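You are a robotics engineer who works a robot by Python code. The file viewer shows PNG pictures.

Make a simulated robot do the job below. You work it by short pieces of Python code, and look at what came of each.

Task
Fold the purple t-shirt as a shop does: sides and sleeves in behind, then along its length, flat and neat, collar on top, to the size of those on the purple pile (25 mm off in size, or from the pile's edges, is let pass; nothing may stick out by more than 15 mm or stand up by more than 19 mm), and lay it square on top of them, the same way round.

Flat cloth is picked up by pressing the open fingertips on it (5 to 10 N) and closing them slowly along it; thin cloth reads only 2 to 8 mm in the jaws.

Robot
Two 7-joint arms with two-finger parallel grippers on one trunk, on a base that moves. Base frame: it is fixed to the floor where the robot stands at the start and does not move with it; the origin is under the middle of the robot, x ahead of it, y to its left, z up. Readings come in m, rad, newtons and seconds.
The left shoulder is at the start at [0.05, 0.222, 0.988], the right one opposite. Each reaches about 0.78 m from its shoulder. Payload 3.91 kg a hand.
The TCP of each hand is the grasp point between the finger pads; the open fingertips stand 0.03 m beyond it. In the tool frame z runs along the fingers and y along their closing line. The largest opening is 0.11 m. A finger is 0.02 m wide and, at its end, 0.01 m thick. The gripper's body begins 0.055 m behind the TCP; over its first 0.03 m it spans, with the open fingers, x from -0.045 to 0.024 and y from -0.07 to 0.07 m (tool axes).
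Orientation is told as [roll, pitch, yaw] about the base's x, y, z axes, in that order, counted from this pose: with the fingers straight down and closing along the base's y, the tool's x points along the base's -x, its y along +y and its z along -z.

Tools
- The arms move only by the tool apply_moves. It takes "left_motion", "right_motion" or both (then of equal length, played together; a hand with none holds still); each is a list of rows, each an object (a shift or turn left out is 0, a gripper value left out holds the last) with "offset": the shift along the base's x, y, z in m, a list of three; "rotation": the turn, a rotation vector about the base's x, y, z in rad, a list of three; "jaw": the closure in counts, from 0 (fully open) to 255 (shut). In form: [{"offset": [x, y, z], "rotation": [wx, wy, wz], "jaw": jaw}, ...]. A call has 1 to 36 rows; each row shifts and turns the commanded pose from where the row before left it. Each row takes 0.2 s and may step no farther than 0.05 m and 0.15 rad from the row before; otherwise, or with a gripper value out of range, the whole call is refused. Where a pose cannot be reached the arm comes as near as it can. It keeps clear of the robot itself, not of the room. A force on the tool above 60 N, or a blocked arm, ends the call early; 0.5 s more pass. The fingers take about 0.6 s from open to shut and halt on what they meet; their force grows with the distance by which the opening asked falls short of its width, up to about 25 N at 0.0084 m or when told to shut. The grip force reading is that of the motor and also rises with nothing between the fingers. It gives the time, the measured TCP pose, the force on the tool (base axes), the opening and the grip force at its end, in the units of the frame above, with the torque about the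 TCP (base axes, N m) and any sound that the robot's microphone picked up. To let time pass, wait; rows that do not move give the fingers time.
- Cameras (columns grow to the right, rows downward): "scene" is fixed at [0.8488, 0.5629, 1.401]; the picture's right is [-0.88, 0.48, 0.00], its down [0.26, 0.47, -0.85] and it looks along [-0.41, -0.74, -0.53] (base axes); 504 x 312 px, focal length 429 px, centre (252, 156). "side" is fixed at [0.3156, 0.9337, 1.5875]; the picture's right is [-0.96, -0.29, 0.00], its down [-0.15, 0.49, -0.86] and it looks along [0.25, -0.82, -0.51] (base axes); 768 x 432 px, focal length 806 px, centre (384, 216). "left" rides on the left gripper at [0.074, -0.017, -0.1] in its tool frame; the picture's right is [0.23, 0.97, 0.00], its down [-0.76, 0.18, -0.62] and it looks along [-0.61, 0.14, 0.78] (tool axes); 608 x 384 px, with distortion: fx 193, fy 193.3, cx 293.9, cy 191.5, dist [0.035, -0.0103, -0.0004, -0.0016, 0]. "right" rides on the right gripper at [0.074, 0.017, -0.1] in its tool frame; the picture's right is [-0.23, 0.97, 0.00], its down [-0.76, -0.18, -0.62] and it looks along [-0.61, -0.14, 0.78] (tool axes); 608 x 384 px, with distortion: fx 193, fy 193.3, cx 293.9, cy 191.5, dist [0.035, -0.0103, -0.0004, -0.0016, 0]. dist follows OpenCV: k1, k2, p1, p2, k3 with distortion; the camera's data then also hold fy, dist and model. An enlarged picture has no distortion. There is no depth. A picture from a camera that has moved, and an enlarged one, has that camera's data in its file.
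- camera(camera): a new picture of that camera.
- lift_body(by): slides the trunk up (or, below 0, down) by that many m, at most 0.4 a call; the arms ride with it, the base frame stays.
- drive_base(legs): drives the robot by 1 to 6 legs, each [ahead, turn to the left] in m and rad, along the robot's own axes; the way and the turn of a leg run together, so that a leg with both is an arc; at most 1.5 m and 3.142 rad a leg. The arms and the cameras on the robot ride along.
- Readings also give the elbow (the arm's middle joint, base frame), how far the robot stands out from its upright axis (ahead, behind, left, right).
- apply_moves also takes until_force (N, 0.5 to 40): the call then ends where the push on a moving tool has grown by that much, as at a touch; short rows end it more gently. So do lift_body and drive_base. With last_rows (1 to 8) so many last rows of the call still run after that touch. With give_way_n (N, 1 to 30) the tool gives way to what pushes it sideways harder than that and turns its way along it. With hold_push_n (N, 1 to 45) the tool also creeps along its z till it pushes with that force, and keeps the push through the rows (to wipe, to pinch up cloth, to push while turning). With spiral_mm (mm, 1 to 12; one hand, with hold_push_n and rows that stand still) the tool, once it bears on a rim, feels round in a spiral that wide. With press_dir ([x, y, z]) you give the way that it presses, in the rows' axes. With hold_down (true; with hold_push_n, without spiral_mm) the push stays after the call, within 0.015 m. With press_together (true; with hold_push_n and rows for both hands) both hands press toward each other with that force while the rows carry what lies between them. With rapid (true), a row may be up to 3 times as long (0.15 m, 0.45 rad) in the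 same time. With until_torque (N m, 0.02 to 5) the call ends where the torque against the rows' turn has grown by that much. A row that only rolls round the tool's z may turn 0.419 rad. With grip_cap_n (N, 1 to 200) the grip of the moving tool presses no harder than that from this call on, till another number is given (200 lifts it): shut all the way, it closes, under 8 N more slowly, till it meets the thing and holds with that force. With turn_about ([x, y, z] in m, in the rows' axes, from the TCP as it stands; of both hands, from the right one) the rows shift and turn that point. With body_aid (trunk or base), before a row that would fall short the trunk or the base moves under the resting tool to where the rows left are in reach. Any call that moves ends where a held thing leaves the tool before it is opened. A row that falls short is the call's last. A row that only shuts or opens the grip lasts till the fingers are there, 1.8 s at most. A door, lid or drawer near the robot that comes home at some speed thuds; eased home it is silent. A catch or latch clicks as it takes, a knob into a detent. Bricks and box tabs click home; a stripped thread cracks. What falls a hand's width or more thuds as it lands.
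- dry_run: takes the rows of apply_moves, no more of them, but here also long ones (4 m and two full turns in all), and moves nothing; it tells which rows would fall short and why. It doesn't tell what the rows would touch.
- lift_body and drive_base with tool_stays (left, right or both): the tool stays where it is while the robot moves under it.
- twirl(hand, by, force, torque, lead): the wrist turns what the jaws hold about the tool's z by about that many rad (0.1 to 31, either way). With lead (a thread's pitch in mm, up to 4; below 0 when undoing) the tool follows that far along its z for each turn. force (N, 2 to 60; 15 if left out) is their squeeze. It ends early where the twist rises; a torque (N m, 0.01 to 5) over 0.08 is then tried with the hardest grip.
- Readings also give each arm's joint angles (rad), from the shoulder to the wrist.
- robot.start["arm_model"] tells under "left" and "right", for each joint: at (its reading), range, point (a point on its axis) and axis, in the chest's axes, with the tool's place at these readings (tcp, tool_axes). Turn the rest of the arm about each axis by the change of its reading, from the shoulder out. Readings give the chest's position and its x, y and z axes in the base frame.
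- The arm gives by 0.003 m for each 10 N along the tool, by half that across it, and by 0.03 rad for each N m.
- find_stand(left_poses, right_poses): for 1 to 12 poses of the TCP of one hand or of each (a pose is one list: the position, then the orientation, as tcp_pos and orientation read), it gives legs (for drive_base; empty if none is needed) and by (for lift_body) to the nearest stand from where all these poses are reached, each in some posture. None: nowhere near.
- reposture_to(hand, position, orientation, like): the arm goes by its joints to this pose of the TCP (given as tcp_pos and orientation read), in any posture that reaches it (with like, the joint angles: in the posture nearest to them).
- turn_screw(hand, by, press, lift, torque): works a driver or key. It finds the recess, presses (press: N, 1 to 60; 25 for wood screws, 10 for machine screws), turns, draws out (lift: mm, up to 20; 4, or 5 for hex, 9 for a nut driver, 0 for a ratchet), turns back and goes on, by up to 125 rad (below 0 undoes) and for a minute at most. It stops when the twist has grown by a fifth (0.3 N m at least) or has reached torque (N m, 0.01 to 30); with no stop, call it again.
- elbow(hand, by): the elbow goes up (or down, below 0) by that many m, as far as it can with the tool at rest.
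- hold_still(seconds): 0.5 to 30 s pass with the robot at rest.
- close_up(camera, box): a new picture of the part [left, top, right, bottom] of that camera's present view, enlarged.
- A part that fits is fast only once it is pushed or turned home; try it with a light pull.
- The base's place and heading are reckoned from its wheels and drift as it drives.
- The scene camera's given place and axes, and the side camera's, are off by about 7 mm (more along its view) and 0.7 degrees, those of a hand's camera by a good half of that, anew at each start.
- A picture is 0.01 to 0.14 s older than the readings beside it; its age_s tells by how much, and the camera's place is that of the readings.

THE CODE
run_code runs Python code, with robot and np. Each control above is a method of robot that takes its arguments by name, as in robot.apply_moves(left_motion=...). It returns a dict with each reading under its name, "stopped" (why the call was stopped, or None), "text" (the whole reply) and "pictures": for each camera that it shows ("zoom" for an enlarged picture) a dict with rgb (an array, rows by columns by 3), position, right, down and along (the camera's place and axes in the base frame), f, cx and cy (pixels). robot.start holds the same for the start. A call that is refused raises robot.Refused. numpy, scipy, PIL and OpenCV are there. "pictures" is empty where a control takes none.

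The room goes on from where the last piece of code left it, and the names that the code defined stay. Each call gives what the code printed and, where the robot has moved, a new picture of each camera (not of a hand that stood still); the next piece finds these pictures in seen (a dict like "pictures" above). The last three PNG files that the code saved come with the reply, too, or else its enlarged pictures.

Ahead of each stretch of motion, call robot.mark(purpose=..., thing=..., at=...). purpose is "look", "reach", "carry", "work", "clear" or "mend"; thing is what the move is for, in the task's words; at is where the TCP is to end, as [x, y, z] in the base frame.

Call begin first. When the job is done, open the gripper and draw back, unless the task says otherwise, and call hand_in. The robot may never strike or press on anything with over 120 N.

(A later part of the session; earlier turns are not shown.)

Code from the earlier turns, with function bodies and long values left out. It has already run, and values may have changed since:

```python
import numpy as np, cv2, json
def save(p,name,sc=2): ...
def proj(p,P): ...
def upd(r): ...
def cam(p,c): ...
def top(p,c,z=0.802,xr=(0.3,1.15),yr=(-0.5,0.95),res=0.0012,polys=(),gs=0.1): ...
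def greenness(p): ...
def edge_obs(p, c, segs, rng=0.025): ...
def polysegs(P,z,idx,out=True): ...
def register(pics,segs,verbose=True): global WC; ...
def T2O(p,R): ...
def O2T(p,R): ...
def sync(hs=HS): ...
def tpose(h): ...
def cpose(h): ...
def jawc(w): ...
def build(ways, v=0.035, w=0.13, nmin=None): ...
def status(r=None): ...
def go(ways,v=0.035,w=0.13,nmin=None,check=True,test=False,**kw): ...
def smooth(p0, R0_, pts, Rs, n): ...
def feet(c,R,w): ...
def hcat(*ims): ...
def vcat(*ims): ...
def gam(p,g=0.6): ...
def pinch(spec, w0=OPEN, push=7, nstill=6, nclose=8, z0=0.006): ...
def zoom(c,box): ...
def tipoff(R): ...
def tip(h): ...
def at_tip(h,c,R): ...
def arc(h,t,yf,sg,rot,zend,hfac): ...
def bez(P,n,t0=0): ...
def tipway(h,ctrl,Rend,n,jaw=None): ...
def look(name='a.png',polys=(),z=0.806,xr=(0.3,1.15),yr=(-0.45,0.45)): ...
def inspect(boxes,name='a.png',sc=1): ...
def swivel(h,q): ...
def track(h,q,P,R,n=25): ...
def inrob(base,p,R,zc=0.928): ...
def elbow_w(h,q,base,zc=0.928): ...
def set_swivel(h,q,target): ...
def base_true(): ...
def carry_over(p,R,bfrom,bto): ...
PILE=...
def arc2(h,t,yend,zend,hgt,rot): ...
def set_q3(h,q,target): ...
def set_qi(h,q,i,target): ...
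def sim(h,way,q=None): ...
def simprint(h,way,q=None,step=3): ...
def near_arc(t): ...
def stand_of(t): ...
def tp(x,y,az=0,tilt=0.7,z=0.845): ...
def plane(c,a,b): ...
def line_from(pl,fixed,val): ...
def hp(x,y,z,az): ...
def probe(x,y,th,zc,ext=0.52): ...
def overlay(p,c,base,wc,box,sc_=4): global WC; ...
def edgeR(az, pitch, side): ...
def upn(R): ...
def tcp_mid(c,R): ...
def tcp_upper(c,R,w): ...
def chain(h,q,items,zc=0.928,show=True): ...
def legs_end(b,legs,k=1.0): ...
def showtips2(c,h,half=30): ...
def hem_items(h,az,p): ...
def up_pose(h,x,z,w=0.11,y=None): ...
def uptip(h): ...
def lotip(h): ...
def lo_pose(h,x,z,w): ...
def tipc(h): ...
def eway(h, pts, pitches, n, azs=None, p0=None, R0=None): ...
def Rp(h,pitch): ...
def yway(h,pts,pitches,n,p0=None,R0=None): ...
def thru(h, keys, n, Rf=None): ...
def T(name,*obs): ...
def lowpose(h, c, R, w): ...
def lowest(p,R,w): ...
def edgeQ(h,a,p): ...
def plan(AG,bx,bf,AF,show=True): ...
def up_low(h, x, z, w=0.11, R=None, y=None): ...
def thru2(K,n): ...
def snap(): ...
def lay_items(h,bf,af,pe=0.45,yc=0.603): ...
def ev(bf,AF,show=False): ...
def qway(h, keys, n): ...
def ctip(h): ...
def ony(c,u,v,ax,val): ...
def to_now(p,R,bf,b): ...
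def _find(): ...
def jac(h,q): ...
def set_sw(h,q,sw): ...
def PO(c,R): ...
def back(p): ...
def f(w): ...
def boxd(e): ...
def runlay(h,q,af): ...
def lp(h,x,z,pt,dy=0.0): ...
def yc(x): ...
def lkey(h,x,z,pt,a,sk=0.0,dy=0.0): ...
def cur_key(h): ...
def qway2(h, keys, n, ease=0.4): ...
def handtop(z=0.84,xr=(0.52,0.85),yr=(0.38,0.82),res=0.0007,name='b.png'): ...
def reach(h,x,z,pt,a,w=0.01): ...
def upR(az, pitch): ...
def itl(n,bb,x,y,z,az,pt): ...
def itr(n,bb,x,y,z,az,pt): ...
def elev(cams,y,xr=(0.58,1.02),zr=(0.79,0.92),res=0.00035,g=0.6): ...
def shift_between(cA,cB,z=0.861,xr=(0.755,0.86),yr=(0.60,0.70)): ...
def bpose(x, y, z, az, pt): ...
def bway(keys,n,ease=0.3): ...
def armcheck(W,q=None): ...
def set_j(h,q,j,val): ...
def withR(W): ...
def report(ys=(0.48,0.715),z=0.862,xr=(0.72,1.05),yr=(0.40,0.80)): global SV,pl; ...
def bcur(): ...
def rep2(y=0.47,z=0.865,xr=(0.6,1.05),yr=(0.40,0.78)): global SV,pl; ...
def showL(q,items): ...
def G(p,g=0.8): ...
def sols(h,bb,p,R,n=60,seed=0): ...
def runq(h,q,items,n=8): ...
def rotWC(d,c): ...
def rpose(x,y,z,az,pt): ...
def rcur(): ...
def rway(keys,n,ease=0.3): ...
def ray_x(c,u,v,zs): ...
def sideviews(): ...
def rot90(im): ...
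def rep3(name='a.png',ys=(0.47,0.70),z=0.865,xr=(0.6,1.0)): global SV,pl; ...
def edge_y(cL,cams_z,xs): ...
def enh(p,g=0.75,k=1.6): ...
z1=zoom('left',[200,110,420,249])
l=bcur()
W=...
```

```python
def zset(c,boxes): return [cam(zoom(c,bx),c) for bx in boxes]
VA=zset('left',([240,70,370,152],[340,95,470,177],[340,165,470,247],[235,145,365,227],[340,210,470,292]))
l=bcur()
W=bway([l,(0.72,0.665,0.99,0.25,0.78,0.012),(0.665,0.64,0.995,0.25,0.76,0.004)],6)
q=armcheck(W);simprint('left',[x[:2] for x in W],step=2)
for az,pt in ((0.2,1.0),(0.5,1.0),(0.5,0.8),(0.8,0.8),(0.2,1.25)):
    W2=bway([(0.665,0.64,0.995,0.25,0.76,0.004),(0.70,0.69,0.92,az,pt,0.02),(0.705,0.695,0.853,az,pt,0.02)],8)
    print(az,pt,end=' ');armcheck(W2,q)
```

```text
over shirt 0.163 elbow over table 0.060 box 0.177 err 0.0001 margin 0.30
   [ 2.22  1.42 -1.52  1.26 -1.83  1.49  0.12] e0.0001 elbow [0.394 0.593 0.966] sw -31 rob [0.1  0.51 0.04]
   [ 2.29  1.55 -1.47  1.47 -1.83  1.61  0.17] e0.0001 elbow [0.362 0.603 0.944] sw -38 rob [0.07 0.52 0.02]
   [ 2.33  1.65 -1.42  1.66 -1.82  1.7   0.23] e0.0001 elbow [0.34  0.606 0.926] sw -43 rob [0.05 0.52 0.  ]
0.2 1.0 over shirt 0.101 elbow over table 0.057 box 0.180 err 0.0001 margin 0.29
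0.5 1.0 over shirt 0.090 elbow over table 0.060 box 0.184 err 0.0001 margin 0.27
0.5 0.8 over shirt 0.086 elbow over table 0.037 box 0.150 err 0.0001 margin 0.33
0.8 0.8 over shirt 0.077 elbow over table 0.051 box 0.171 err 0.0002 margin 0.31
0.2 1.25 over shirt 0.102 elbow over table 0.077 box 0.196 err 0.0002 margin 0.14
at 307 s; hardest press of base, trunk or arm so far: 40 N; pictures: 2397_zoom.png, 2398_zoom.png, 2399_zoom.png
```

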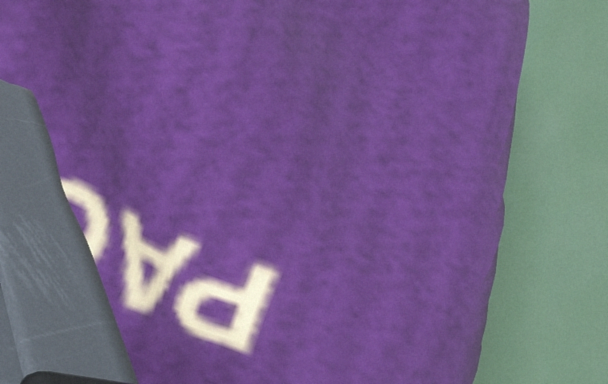

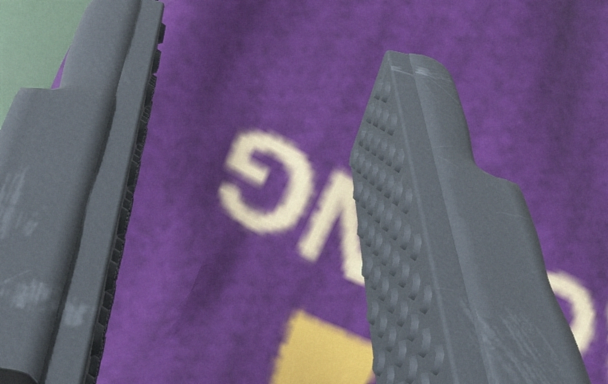

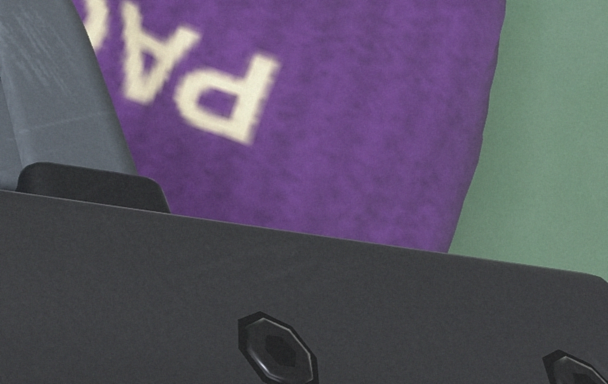

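```python
robot.mark(purpose='mend',thing='purple t-shirt, left shoulder',at=[float(x) for x in W[-1][0]])
r=go({'left':W})
def cover(c,xr=(0.62,0.98),yr=(0.44,0.74),z=0.865,wd=115):
    P=cam(robot.camera(camera=c)['pictures'][c],c);X,Y=np.meshgrid(np.arange(*xr,0.01),np.arange(*yr,0.01));uv=proj(P,np.stack([X,Y,np.full_like(X,z)],-1)).reshape(-1,2)
    uv=uv[(uv[:,0]>0)&(uv[:,0]<608)&(uv[:,1]>0)&(uv[:,1]<215+(uv[:,0]-90)*0.125)];hh=wd*384/608;bs=[]
    for u in np.arange(uv[:,0].min()-3,uv[:,0].max(),wd-14):
        for v in np.arange(uv[:,1].min()-3,uv[:,1].max(),hh-12):
            if ((uv[:,0]>u+5)&(uv[:,0]<u+wd-5)&(uv[:,1]>v+4)&(uv[:,1]<v+hh-4)).sum()>3:
                u0=min(max(u,0),608-wd);v0=min(max(v,0),384-hh);bs.append([int(u0),int(v0),int(u0+wd),int(v0+hh)])
    return zset(c,bs)
VB=cover('left');print(len(VB),VA[0]['position'],VB[0]['position'])
def mosaic(V,z,xr,yr,res):
    xs=np.arange(xr[1],xr[0],-res);ys=np.arange(yr[1],yr[0],-res);X,Y=np.meshgrid(xs,ys,indexing='ij');Zz=np.broadcast_to(z,X.shape)
    P=np.stack([X,Y,Zz],-1);im=np.zeros(X.shape,np.float32);ok=np.zeros(X.shape,np.float32);best=np.zeros(X.shape,np.float32)
    for c in V:
        if 'hp' not in c:
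            a=c['rgb'].astype(np.float32);g=np.log(a.mean(2)+8);m=((a[...,2]>a[...,1]*1.2)&(a[...,0]>a[...,1]*1.1))|((a[...,0]>a[...,2]*1.05)&(a[...,0]>150))
            m=cv2.erode(cv2.morphologyEx(m.astype(np.uint8),cv2.MORPH_CLOSE,np.ones((7,7),np.uint8)),np.ones((5,5),np.uint8))
            hp=cv2.GaussianBlur(g,(0,0),1.2)-cv2.GaussianBlur(g,(0,0),7);c['hp']=np.clip(hp,-0.06,0.06);c['m']=m.astype(np.float32)
        uv=proj(c,P).astype(np.float32);H,W_=c['hp'].shape;d=np.minimum(np.minimum(uv[...,0],W_-1-uv[...,0]),np.minimum(uv[...,1],H-1-uv[...,1]));s=d>best
        if not s.any(): continue
        im[s]=cv2.remap(c['hp'],uv[...,0],uv[...,1],cv2.INTER_LINEAR)[s];ok[s]=cv2.remap(c['m'],uv[...,0],uv[...,1],cv2.INTER_NEAREST)[s];best[s]=d[s]
    return im,ok
def hmap(V1,V2,xr=(0.61,0.99),yr=(0.43,0.75),res=0.0007,zs=np.arange(0.836,0.902,0.0015),sg=9,offs=((0,0),)):
    S=[]
    for z in zs:
        a,ma=mosaic(V1,z,xr,yr,res);best=None
        for o in offs:
            b_,mb=mosaic(V2,z,(xr[0]+o[0],xr[1]+o[0]),(yr[0]+o[1],yr[1]+o[1]),res);b_=cv2.resize(b_,a.shape[::-1]);mb=cv2.resize(mb,a.shape[::-1]);m=ma*mb;g=lambda x:cv2.GaussianBlur(x,(0,0),sg)
            n=g(a*b_*m)/np.sqrt(g(a*a*m)*g(b_*b_*m)+1e-12)*(g(m)>0.4);best=n if best is None else np.maximum(best,n)
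        S.append(best)
    S=np.array(S);return zs[S.argmax(0)],S.max(0)
def showh(H,C,xr=(0.61,0.99),yr=(0.43,0.75),res=0.0007,th=0.4,sc=1.6):
    im=cv2.applyColorMap((np.clip((H-0.84)/0.055,0,1)*255).astype(np.uint8),cv2.COLORMAP_TURBO)[...,::-1].copy();im[C<th]=40;im=cv2.resize(im,None,fx=sc,fy=sc,interpolation=cv2.INTER_NEAREST)
    for x in np.arange(0.63,0.98,0.025):
        for y in np.arange(0.45,0.74,0.025):
            i,j=int((xr[1]-x)/res),int((yr[1]-y)/res)
            if 0<=i<H.shape[0] and 0<=j<H.shape[1] and C[i,j]>th: cv2.putText(im,'%d'%round(H[i,j]*1000-800),(int(j*sc)-9,int(i*sc)+5),0,0.45,(0,0,0),1,cv2.LINE_AA)
    for x in np.arange(0.65,0.99,0.05): cv2.putText(im,'%.2f'%x,(0,int((xr[1]-x)/res*sc)+4),0,0.4,(255,255,255),1)
    for y in np.arange(0.45,0.75,0.05): cv2.putText(im,'%.2f'%y,(int((yr[1]-y)/res*sc)-14,11),0,0.4,(255,255,255),1)
    cv2.polylines(im,[np.array([[(yr[1]-y)/res*sc,(xr[1]-x)/res*sc] for x,y in PILE]).astype(np.int32)],True,(255,255,255),1);return im
for o in (-0.002,-0.001,0,0.001,0.002):
    H,C=hmap(VA,VB,xr=(0.8,0.95),yr=(0.48,0.6),zs=np.arange(0.845,0.895,0.002),offs=((0,o),));print(o,C.mean().round(3),np.median(H))
pl=robot.camera(camera='left')['pictures']['left']
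save(hcat(top(gam(pl,0.7),'left',0.865,(0.6,1.02),(0.40,0.78),0.0007,(PILE,),0.05),enh(zoom('left',[190,90,410,245]),0.7,1.4)),'d.png',1)
```

```text
t 309.0 stopped None chest [0.239, 0.0973, 0.9259]
left tcp [0.65   0.636  1.0229] err [-0.6 -0.3 -0. ] 0.003 F [-0.1, -0.5, -1.1] w 0.0029 0.1 elbow [0.336, 0.61, 0.926] q [2.281, 1.649, -1.374, 1.665, -1.817, 1.702, 0.237]
right tcp [0.6827 0.239  0.8861] err [0. 0. 0.] 0.002 F [0.3, 3.4, 3.9] w 0.1102 0.0 elbow [0.538, -0.176, 1.039] q [1.995, 0.122, -2.077, 1.62, -1.95, -0.298, -0.822]
["left joints allow a turn about the tool's z of: [3.142, -2.618]", 'hardest press of base, trunk or arm so far: 40 N', 'stops so far: 3']
13 [0.77019491 0.68526919 1.10865298] [0.62954121 0.64571395 1.13242625]
-0.002 0.356 0.869
-0.001 0.572 0.863
0 0.653 0.863
0.001 0.49 0.861
0.002 0.311 0.857
at 309 s; hardest press of base, trunk or arm so far: 40 N; pictures: scene, left, side, d.png
```

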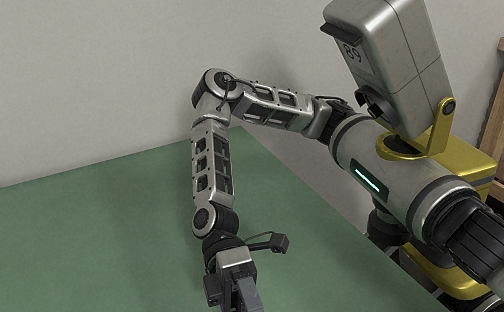

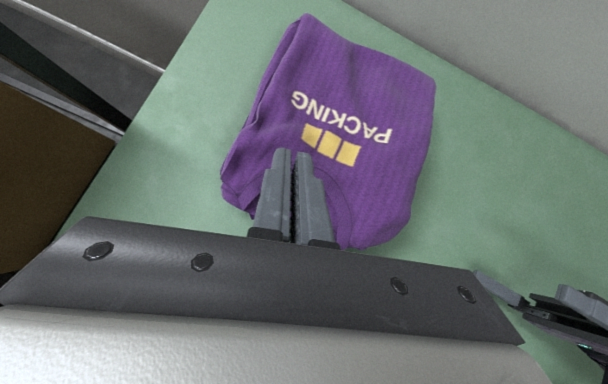

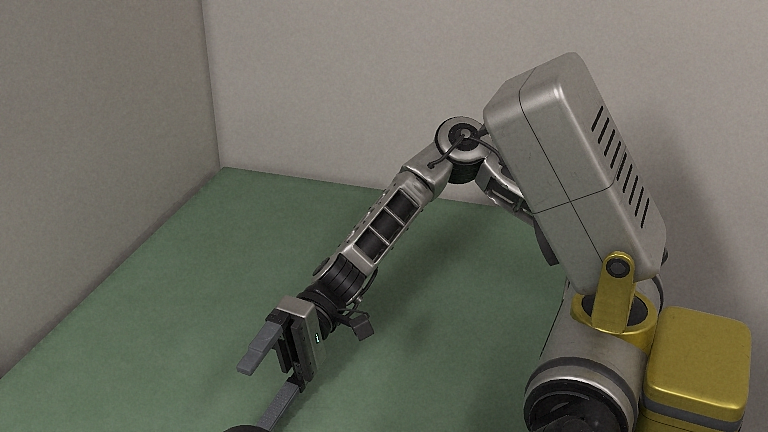

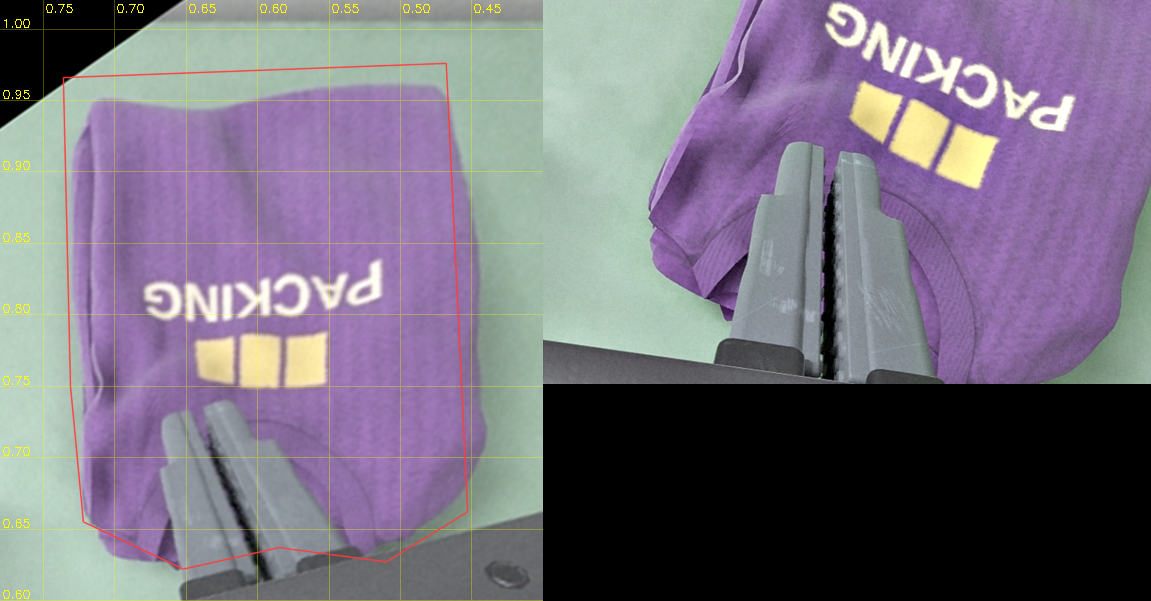

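```python
H,C=hmap(VA,VB,sg=7,offs=((0,0),(0,-0.0006)))
z1=zoom('left',[205,130,305,225]);ZS=cam(z1,'left')
save(hcat(showh(H,C),enh(z1,0.65,1.3)),'a.png',1);print(np.percentile(H[C>0.45],[5,25,50,75,95,99]))
```

```text
[0.851  0.8555 0.8615 0.866  0.8825 0.8855]
at 309 s; hardest press of base, trunk or arm so far: 40 N; pictures: a.png
```

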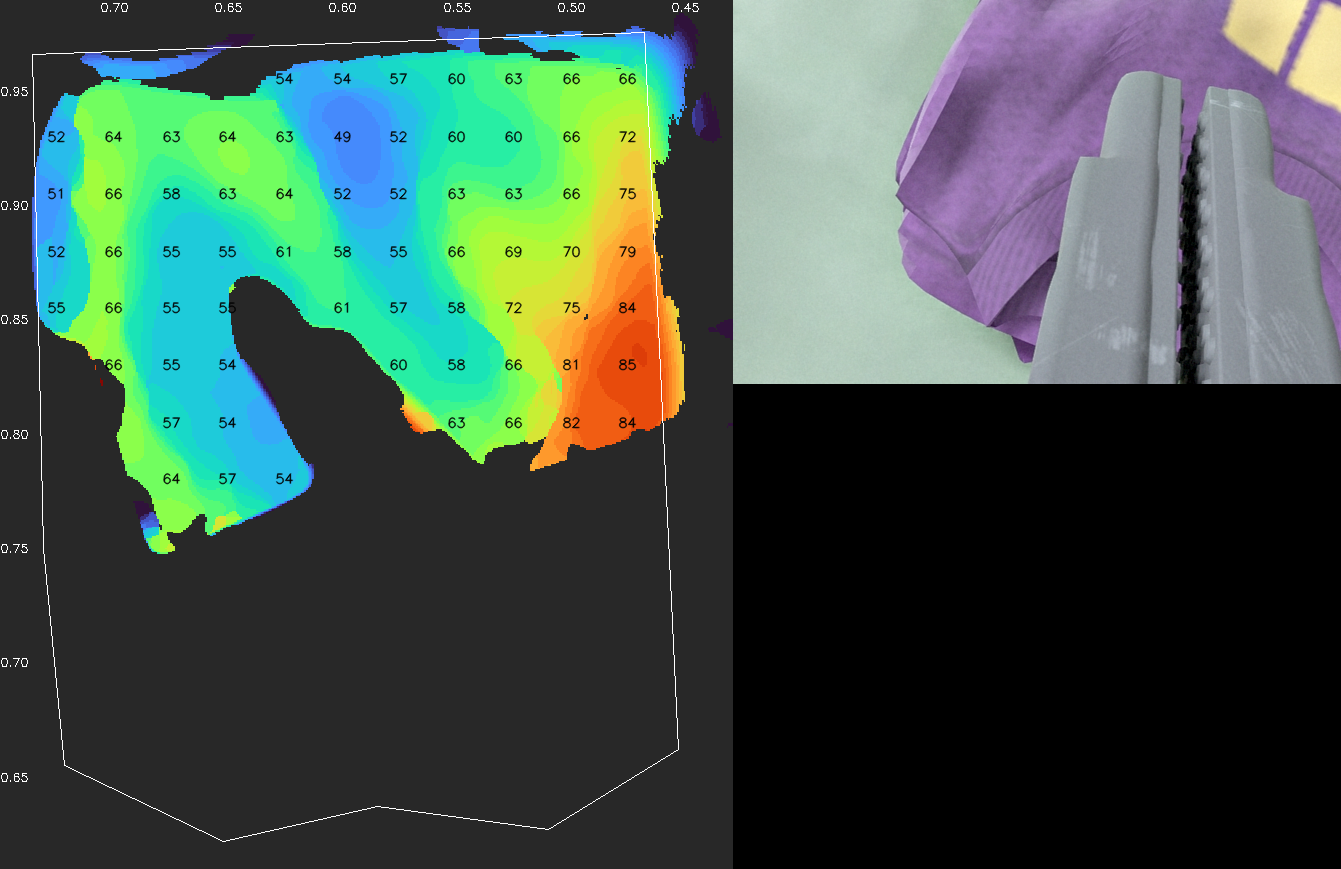

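```python
l=bcur()
W=bway([tuple(l[:5])+(0.004,),(0.675,0.68,0.93,0.25,0.95,0.01),(0.676,0.695,0.885,0.22,1.02,0.01),(0.676,0.697,0.853,0.2,1.03,0.01)],8)
W2=bway([(0.676,0.697,0.853,0.2,1.03,0.01),(0.665,0.691,0.8525,0.2,1.03,0.01)],3)
q=armcheck(W+W2);simprint('left',[x[:2] for x in W+W2],step=3)
robot.mark(purpose='mend',thing='purple t-shirt, left shoulder',at=[float(x) for x in W2[-1][0]])
r=go({'left':W+W2})
rep3('b.png',xr=(0.6,1.02))
```

```text
over shirt 0.114 elbow over table 0.043 box 0.154 err 0.0001 margin 0.31
   [ 2.24  1.63 -1.41  1.56 -1.81  1.7   0.17] e0.0000 elbow [0.343 0.606 0.929] sw -39 rob [0.05 0.52 0.  ]
   [ 2.17  1.64 -1.5   1.43 -1.78  1.65  0.06] e0.0001 elbow [0.342 0.606 0.926] sw -32 rob [0.05 0.52 0.  ]
   [ 2.1   1.71 -1.6   1.44 -1.72  1.52  0.  ] e0.0000 elbow [0.326 0.607 0.915] sw -25 rob [ 0.03  0.52 -0.01]
   [ 2.11  1.75 -1.58  1.5  -1.73  1.54  0.02] e0.0000 elbow [0.316 0.607 0.909] sw -26 rob [ 0.02  0.52 -0.02]
t 311.6 stopped None chest [0.239, 0.0973, 0.9263]
left tcp [0.6587 0.6895 0.8834] err [ 0.5 -0.1  0. ] 0.003 F [-0.9, -0.5, -1.7] w 0.0079 0.0 elbow [0.316, 0.611, 0.907] q [2.18, 1.747, -1.642, 1.501, -1.744, 1.546, 0.024]
right tcp [0.6827 0.2389 0.886 ] err [ 0.  -0.1 -0.1] 0.002 F [0.6, 2.6, 4.2] w 0.1102 0.1 elbow [0.538, -0.176, 1.04] q [1.993, 0.122, -2.077, 1.62, -1.946, -0.3, -0.826]
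["left joints allow a turn about the tool's z of: [2.967, -2.967]", 'hardest press of base, trunk or arm so far: 40 N', 'stops so far: 3']
at 312 s; hardest press of base, trunk or arm so far: 40 N; pictures: scene, left, side, b.png
```

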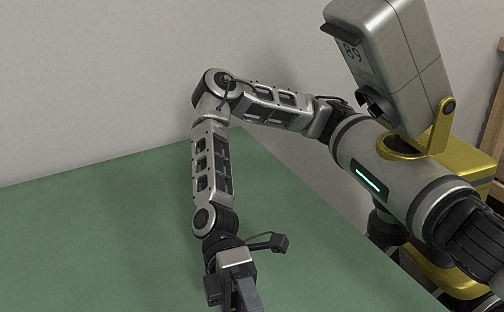

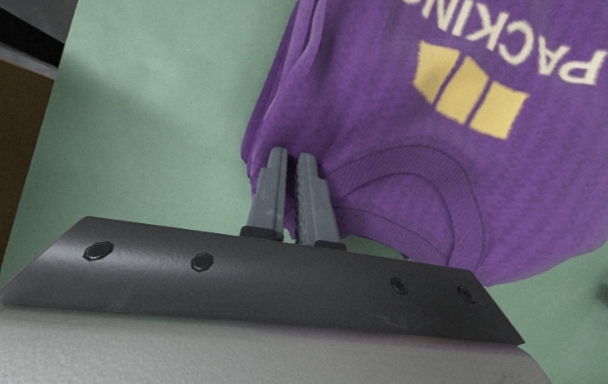

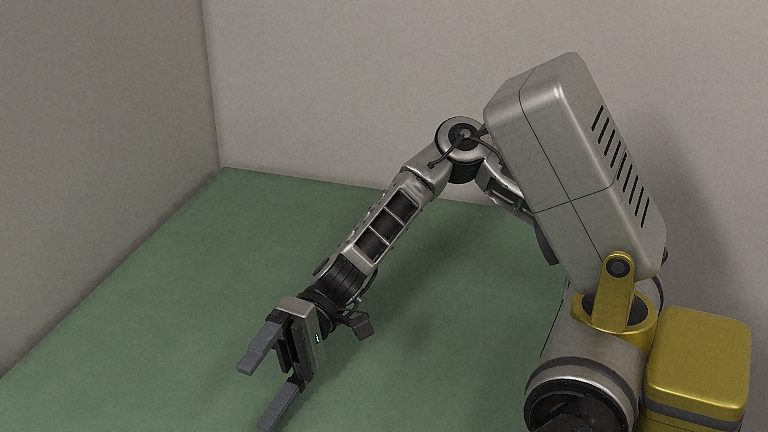

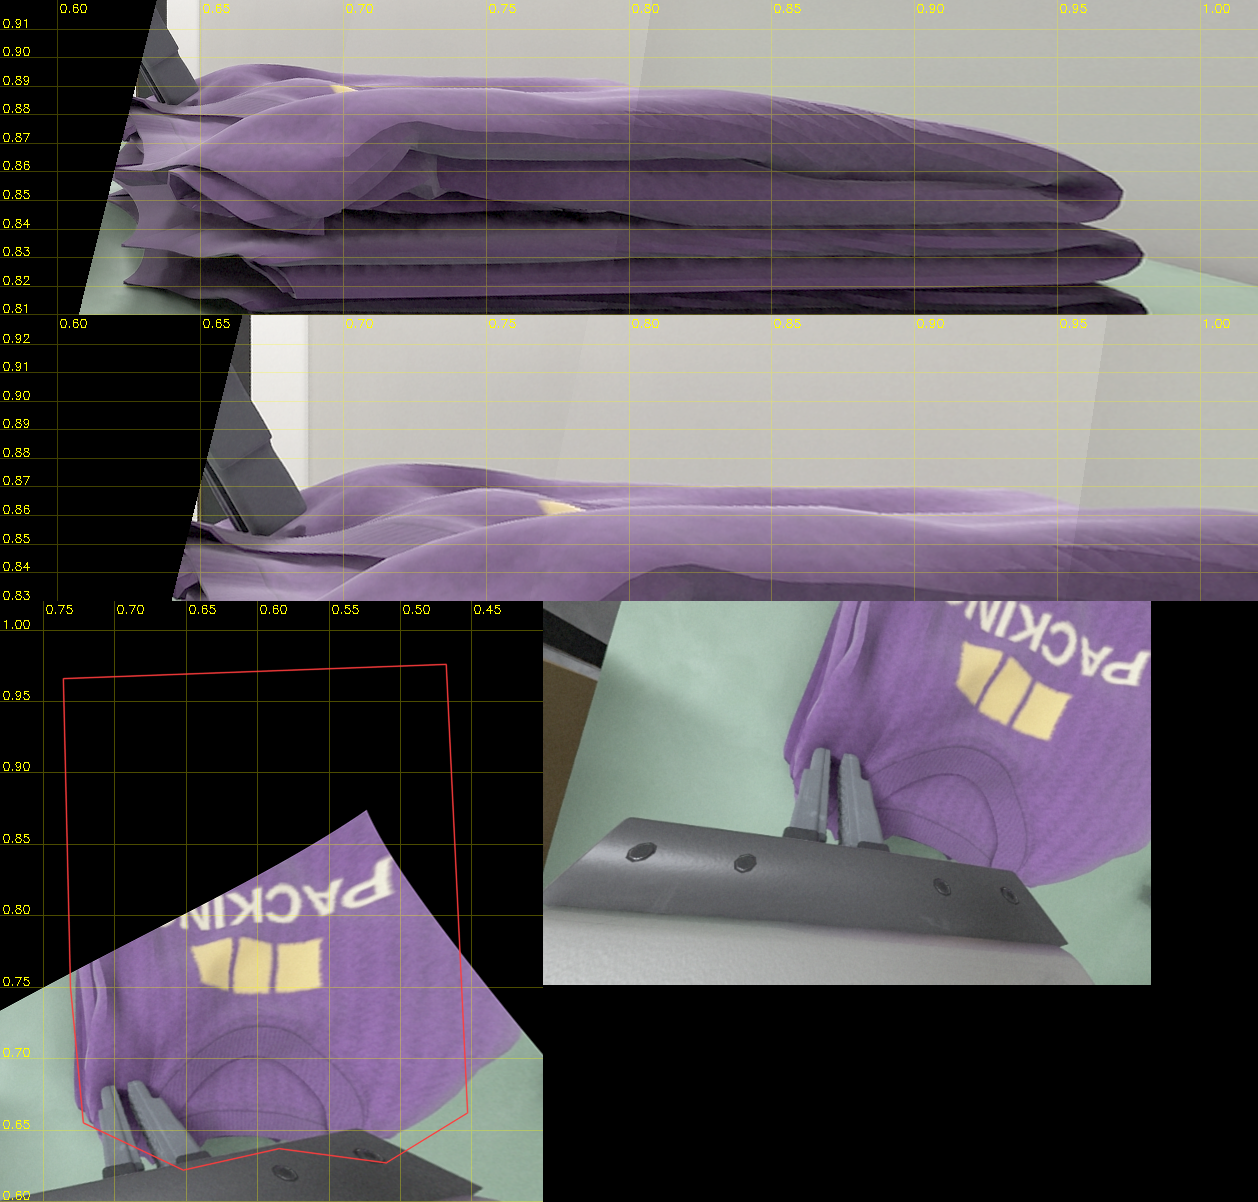

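```python
def press(h,p,R,dz=0.018,F=7,back=None):
    # straight down from the commanded pose till the push has grown by F
    rows=[{'offset':[0,0,-dz/4]} for _ in range(4)]
    r=upd(robot.apply_moves(**{h+'_motion':rows},until_force=F));sync([h]);return r
l=bcur()
W=bway([l,(0.668,0.692,0.882,0.2,1.05,0.01),(0.70,0.702,0.895,0.2,1.12,0.01),(0.716,0.707,0.882,0.2,1.18,0.01),(0.716,0.707,0.858,0.2,1.2,0.01)],8)
q=armcheck(W)
robot.mark(purpose='mend',thing='purple t-shirt, left side fold',at=[float(x) for x in W[-1][0]])
r=go({'left':W})
r=press('left',None,None);status();print(np.round(bcur(),4))
rep3('c.png',xr=(0.6,1.02))
```

```text
over shirt 0.105 elbow over table 0.046 box 0.163 err 0.0001 margin 0.34
t 313.5 stopped None chest [0.2389, 0.0973, 0.9264]
left tcp [0.7145 0.7063 0.8895] err [ 0.  -0.4 -0.1] 0.003 F [-1.6, -1.3, -0.5] w 0.0079 0.0 elbow [0.397, 0.597, 0.955] q [2.056, 1.422, -1.616, 1.037, -1.698, 1.607, -0.103]
right tcp [0.6828 0.2389 0.8861] err [ 0.1 -0.1  0. ] 0.0 F [0.6, 2.5, 4.2] w 0.1102 0.0 elbow [0.538, -0.176, 1.04] q [1.993, 0.122, -2.077, 1.62, -1.946, -0.3, -0.826]
["left joints allow a turn about the tool's z of: [2.793, -2.967]", 'hardest press of base, trunk or arm so far: 40 N', 'stops so far: 3']
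t 315.0 stopped stopped in row 4 (left hand): the force on the tool changed by as much as was asked; the commanded pose now lies on the row's line, as far along as the tool got chest [0.2388, 0.0971, 0.9263]
left tcp [0.7146 0.7061 0.8791] err [0. 0. 0.] 0.0 F [-2.7, 0.7, 2.1] w 0.0079 0.3 elbow [0.393, 0.599, 0.951] q [2.026, 1.443, -1.616, 1.063, -1.686, 1.574, -0.093]
right tcp [0.6826 0.2387 0.8861] err [-0.1 -0.3  0. ] 0.001 F [1.6, 3.5, 4.8] w 0.1102 0.1 elbow [0.538, -0.176, 1.039] q [1.993, 0.122, -2.077, 1.62, -1.946, -0.3, -0.826]
["left joints allow a turn about the tool's z of: [2.793, -2.967]", 'hardest press of base, trunk or arm so far: 40 N', 'stops so far: 3', "stopped in row 4 (left hand): the force on the tool changed by as much as was asked; the commanded pose now lies on the row's line, as far along as the tool got"]
[0.7165 0.7064 0.8475 0.1946 1.1898 0.008 ]
at 315 s; hardest press of base, trunk or arm so far: 40 N; pictures: scene, left, side, c.png
```

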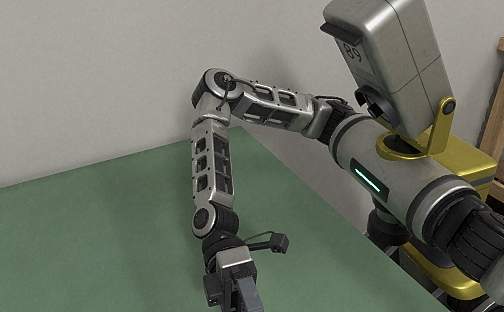

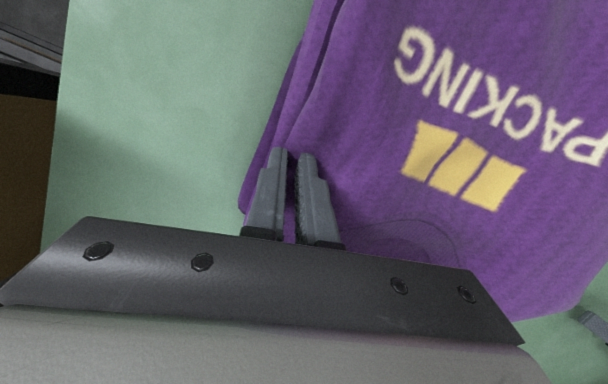

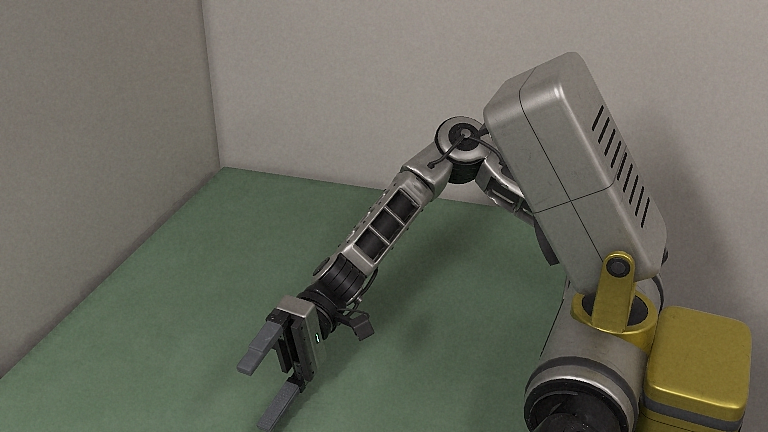

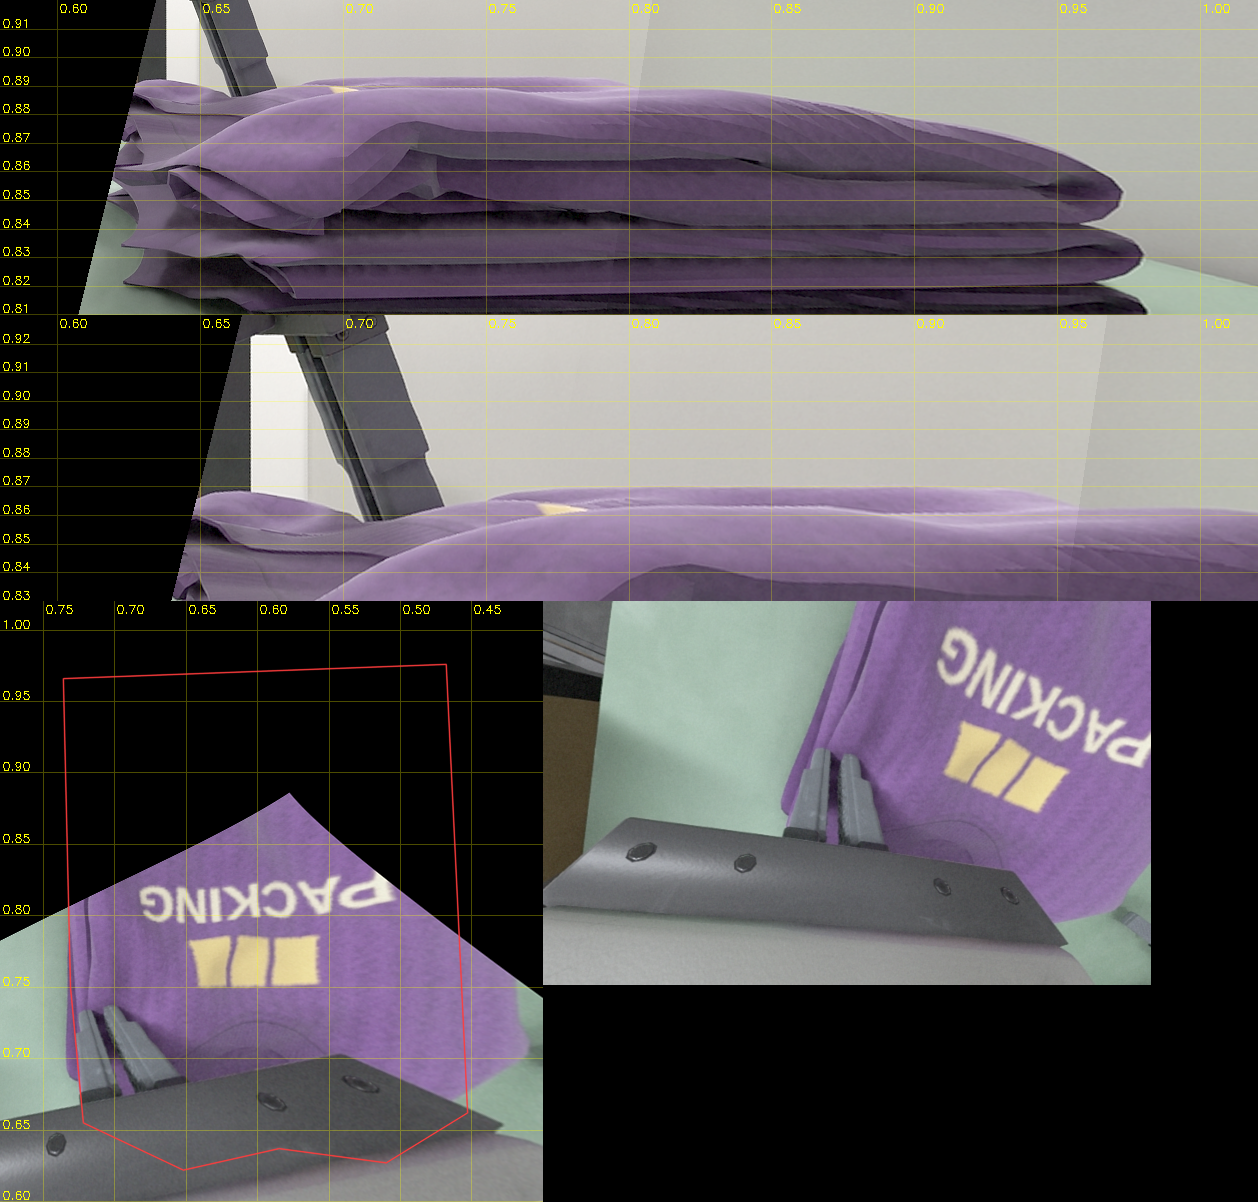

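```python
l=bcur()
Wa=bway([l,(0.712,0.704,0.90,0.2,1.12,0.008),(0.69,0.66,0.965,0.18,0.88,0.004),(0.672,0.61,0.98,0.15,0.76,0.004)],8)
q=armcheck(Wa);simprint('left',[x[:2] for x in Wa],step=3)
for e in ((0.69,0.52,0.97,0.1,0.76),(0.70,0.52,0.97,-0.1,0.76),(0.70,0.52,0.97,0.3,0.76)):
    Wb=bway([(0.672,0.61,0.98,0.15,0.76,0.004),e+(0.004,)],4);q2=armcheck(Wb,q);simprint('left',[x[:2] for x in Wb],q=q,step=4)
    Wc=bway([e+(0.004,),(0.76,0.485,0.92,e[3],1.0,0.008),(0.76,0.485,0.85,e[3],1.05,0.008)],6);armcheck(Wc,q2);simprint('left',[x[:2] for x in Wc],q=q2,step=6)
```

```text
over shirt 0.110 elbow over table 0.055 box 0.170 err 0.0001 margin 0.33
   [ 2.12  1.43 -1.56  1.07 -1.74  1.65 -0.09] e0.0001 elbow [0.395 0.593 0.958] sw -25 rob [0.1  0.51 0.03]
   [ 2.24  1.56 -1.46  1.4  -1.77  1.67  0.05] e0.0001 elbow [0.362 0.603 0.943] sw -36 rob [0.07 0.52 0.02]
   [ 2.28  1.68 -1.42  1.74 -1.74  1.64  0.23] e0.0000 elbow [0.333 0.607 0.921] sw -39 rob [ 0.04  0.52 -0.01]
over shirt 1.000 elbow over table 0.056 box 0.172 err 0.0001 margin 0.37
   [ 2.25  1.61 -1.47  1.95 -1.72  1.6   0.49] e0.0000 elbow [0.35  0.605 0.934] sw -30 rob [0.06 0.52 0.01]
over shirt 0.081 elbow over table 0.087 box 0.214 err 0.0002 margin 0.40
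   [ 2.    1.39 -1.66  1.76 -1.72  1.44  0.57] e0.0001 elbow [0.41  0.589 0.955] sw -9 rob [0.12 0.51 0.03]
over shirt 1.000 elbow over table 0.056 box 0.173 err 0.0001 margin 0.39
   [ 2.24  1.61 -1.48  1.85 -1.59  1.52  0.24] e0.0000 elbow [0.349 0.605 0.932] sw -31 rob [0.05 0.52 0.01]
over shirt 0.080 elbow over table 0.084 box 0.211 err 0.0001 margin 0.46
   [ 2.01  1.41 -1.67  1.72 -1.62  1.4   0.32] e0.0001 elbow [0.404 0.591 0.953] sw -10 rob [0.11 0.51 0.03]
over shirt 1.000 elbow over table 0.058 box 0.175 err 0.0001 margin 0.34
   [ 2.22  1.53 -1.48  1.97 -1.85  1.67  0.72] e0.0001 elbow [0.368 0.601 0.947] sw -26 rob [0.07 0.52 0.02]
over shirt 0.082 elbow over table 0.093 box 0.231 err 0.0001 margin 0.33
   [ 1.98  1.35 -1.65  1.78 -1.8   1.51  0.81] e0.0001 elbow [0.421 0.584 0.959] sw -8 rob [0.13 0.51 0.03]
at 315 s; hardest press of base, trunk or arm so far: 40 N; pictures: none, as the robot has not moved
```

```python
e=(0.695,0.52,0.97,0.0,0.76)
Wb=bway([(0.672,0.61,0.98,0.15,0.76,0.004),e+(0.004,)],4)
robot.mark(purpose='mend',thing='purple t-shirt, right side fold',at=[float(x) for x in Wb[-1][0]])
r=go({'left':Wa});VA=cover('left')
r=go({'left':Wb});VB=cover('left')
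H,C=hmap(VA,VB,sg=7,offs=((0,0),(0.0007,0),(-0.0007,0)))
SV=sideviews()
save(vcat(elev(SV,0.70,zr=(0.83,0.90)),hcat(showh(H,C),enh(zoom('left',[290,30,520,260]),0.65,1.3))),'d.png',1);print(np.percentile(H[C>0.45],[5,25,50,75,95,99]))
```

```text
t 317.1 stopped None chest [0.239, 0.0973, 0.9263]
left tcp [0.6569 0.6079 1.0061] err [-0.4  0.1 -1.8] 0.014 F [-1.2, 0.7, 0.2] w 0.0043 0.0 elbow [0.33, 0.611, 0.923] q [2.206, 1.677, -1.36, 1.738, -1.735, 1.646, 0.236]
right tcp [0.6827 0.239  0.886 ] err [ 0.   0.  -0.1] 0.001 F [1.5, 3.7, 4.5] w 0.1102 0.1 elbow [0.538, -0.176, 1.04] q [1.993, 0.122, -2.077, 1.62, -1.946, -0.3, -0.826]
["left joints allow a turn about the tool's z of: [3.142, -2.618]", 'hardest press of base, trunk or arm so far: 40 N', 'stops so far: 3']
t 318.4 stopped None chest [0.2389, 0.0973, 0.9263]
left tcp [0.68   0.5199 0.9964] err [-0.1 -0.1 -1.5] 0.014 F [-0.9, 1.2, -2.1] w 0.0043 0.0 elbow [0.347, 0.609, 0.934] q [2.133, 1.607, -1.367, 1.899, -1.653, 1.566, 0.37]
right tcp [0.6827 0.2389 0.8861] err [ 0.  -0.1  0. ] 0.001 F [1.4, 3.7, 4.5] w 0.1102 0.0 elbow [0.538, -0.176, 1.04] q [1.993, 0.122, -2.077, 1.62, -1.946, -0.3, -0.826]
["left joints allow a turn about the tool's z of: [3.316, -2.618]", 'hardest press of base, trunk or arm so far: 40 N', 'stops so far: 3']
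[0.8525 0.857  0.8615 0.8675 0.884  0.887 ]
at 318 s; hardest press of base, trunk or arm so far: 40 N; pictures: scene, left, side, d.png
```

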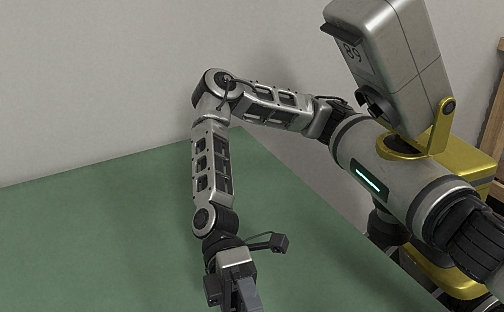

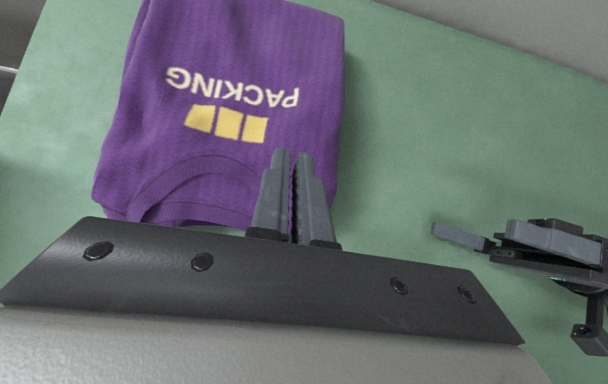

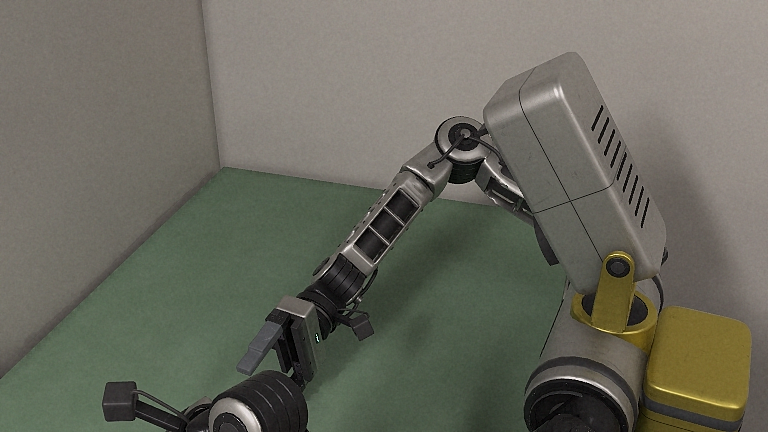

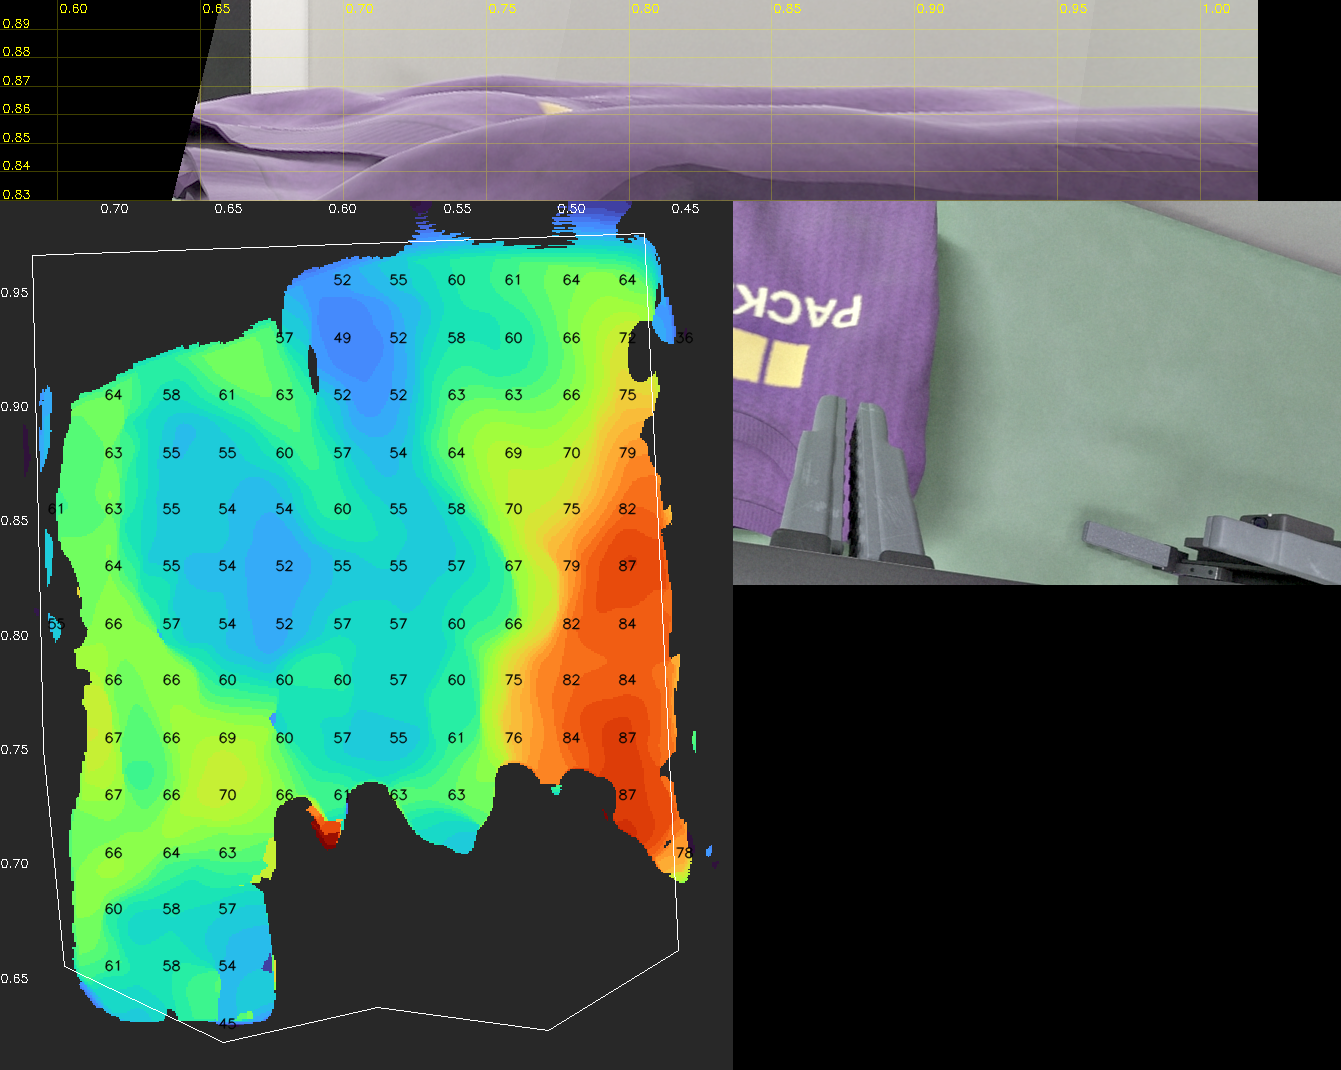

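```python
l=bcur()
W=bway([tuple(l[:5])+(0.004,),(0.745,0.485,0.925,0.0,1.05,0.006),(0.755,0.475,0.895,0.0,1.2,0.006),(0.755,0.475,0.861,0.0,1.25,0.006)],9)
q=armcheck(W);simprint('left',[x[:2] for x in W],step=4)
robot.mark(purpose='mend',thing='purple t-shirt, right side fold',at=[float(x) for x in W[-1][0]])
r=go({'left':W})
r=press('left',None,None,dz=0.02,F=8);print(r['stopped'],r['left_force'],np.round(bcur(),4))
SV=sideviews();pl=robot.camera(camera='left')['pictures']['left']
save(vcat(elev(SV,0.47,zr=(0.81,0.92)),hcat(top(gam(pl,0.7),'left',0.865,(0.68,0.92),(0.40,0.62),0.0007,(PILE,),0.05),G(pl,0.7))),'a.png',1)
```

```text
over shirt 0.092 elbow over table 0.075 box 0.199 err 0.0001 margin 0.32
   [ 2.12  1.56 -1.38  1.87 -1.65  1.57  0.39] e0.0000 elbow [0.361 0.603 0.941] sw -28 rob [0.07 0.52 0.01]
   [ 2.03  1.33 -1.47  1.65 -1.63  1.65  0.42] e0.0001 elbow [0.423 0.582 0.969] sw -18 rob [0.13 0.51 0.04]
   [ 1.93  1.25 -1.54  1.57 -1.59  1.65  0.42] e0.0000 elbow [0.445 0.573 0.966] sw -11 rob [0.15 0.5  0.04]
t 320.7 stopped None chest [0.2389, 0.0972, 0.9261]
left tcp [0.7551 0.475  0.891 ] err [ 0.1  0.  -1.6] 0.014 F [-0.8, -1.1, 2.8] w 0.0065 0.1 elbow [0.442, 0.577, 0.973] q [2.009, 1.248, -1.646, 1.559, -1.567, 1.632, 0.412]
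right tcp [0.6827 0.2388 0.8862] err [ 0.  -0.2  0.1] 0.001 F [1.0, 3.6, 4.1] w 0.1102 0.1 elbow [0.538, -0.176, 1.04] q [1.995, 0.122, -2.077, 1.62, -1.946, -0.3, -0.824]
["left joints allow a turn about the tool's z of: [3.316, -2.443]", 'hardest press of base, trunk or arm so far: 40 N', 'stops so far: 3']
stopped in row 4 (left hand): the force on the tool changed by as much as was asked; the commanded pose now lies on the row's line, as far along as the tool got [-1.3, -2.7, 2.5] [0.7539 0.4747 0.8511 0.0216 1.2567 0.006 ]
at 323 s; hardest press of base, trunk or arm so far: 40 N; pictures: scene, left, side, a.png
```

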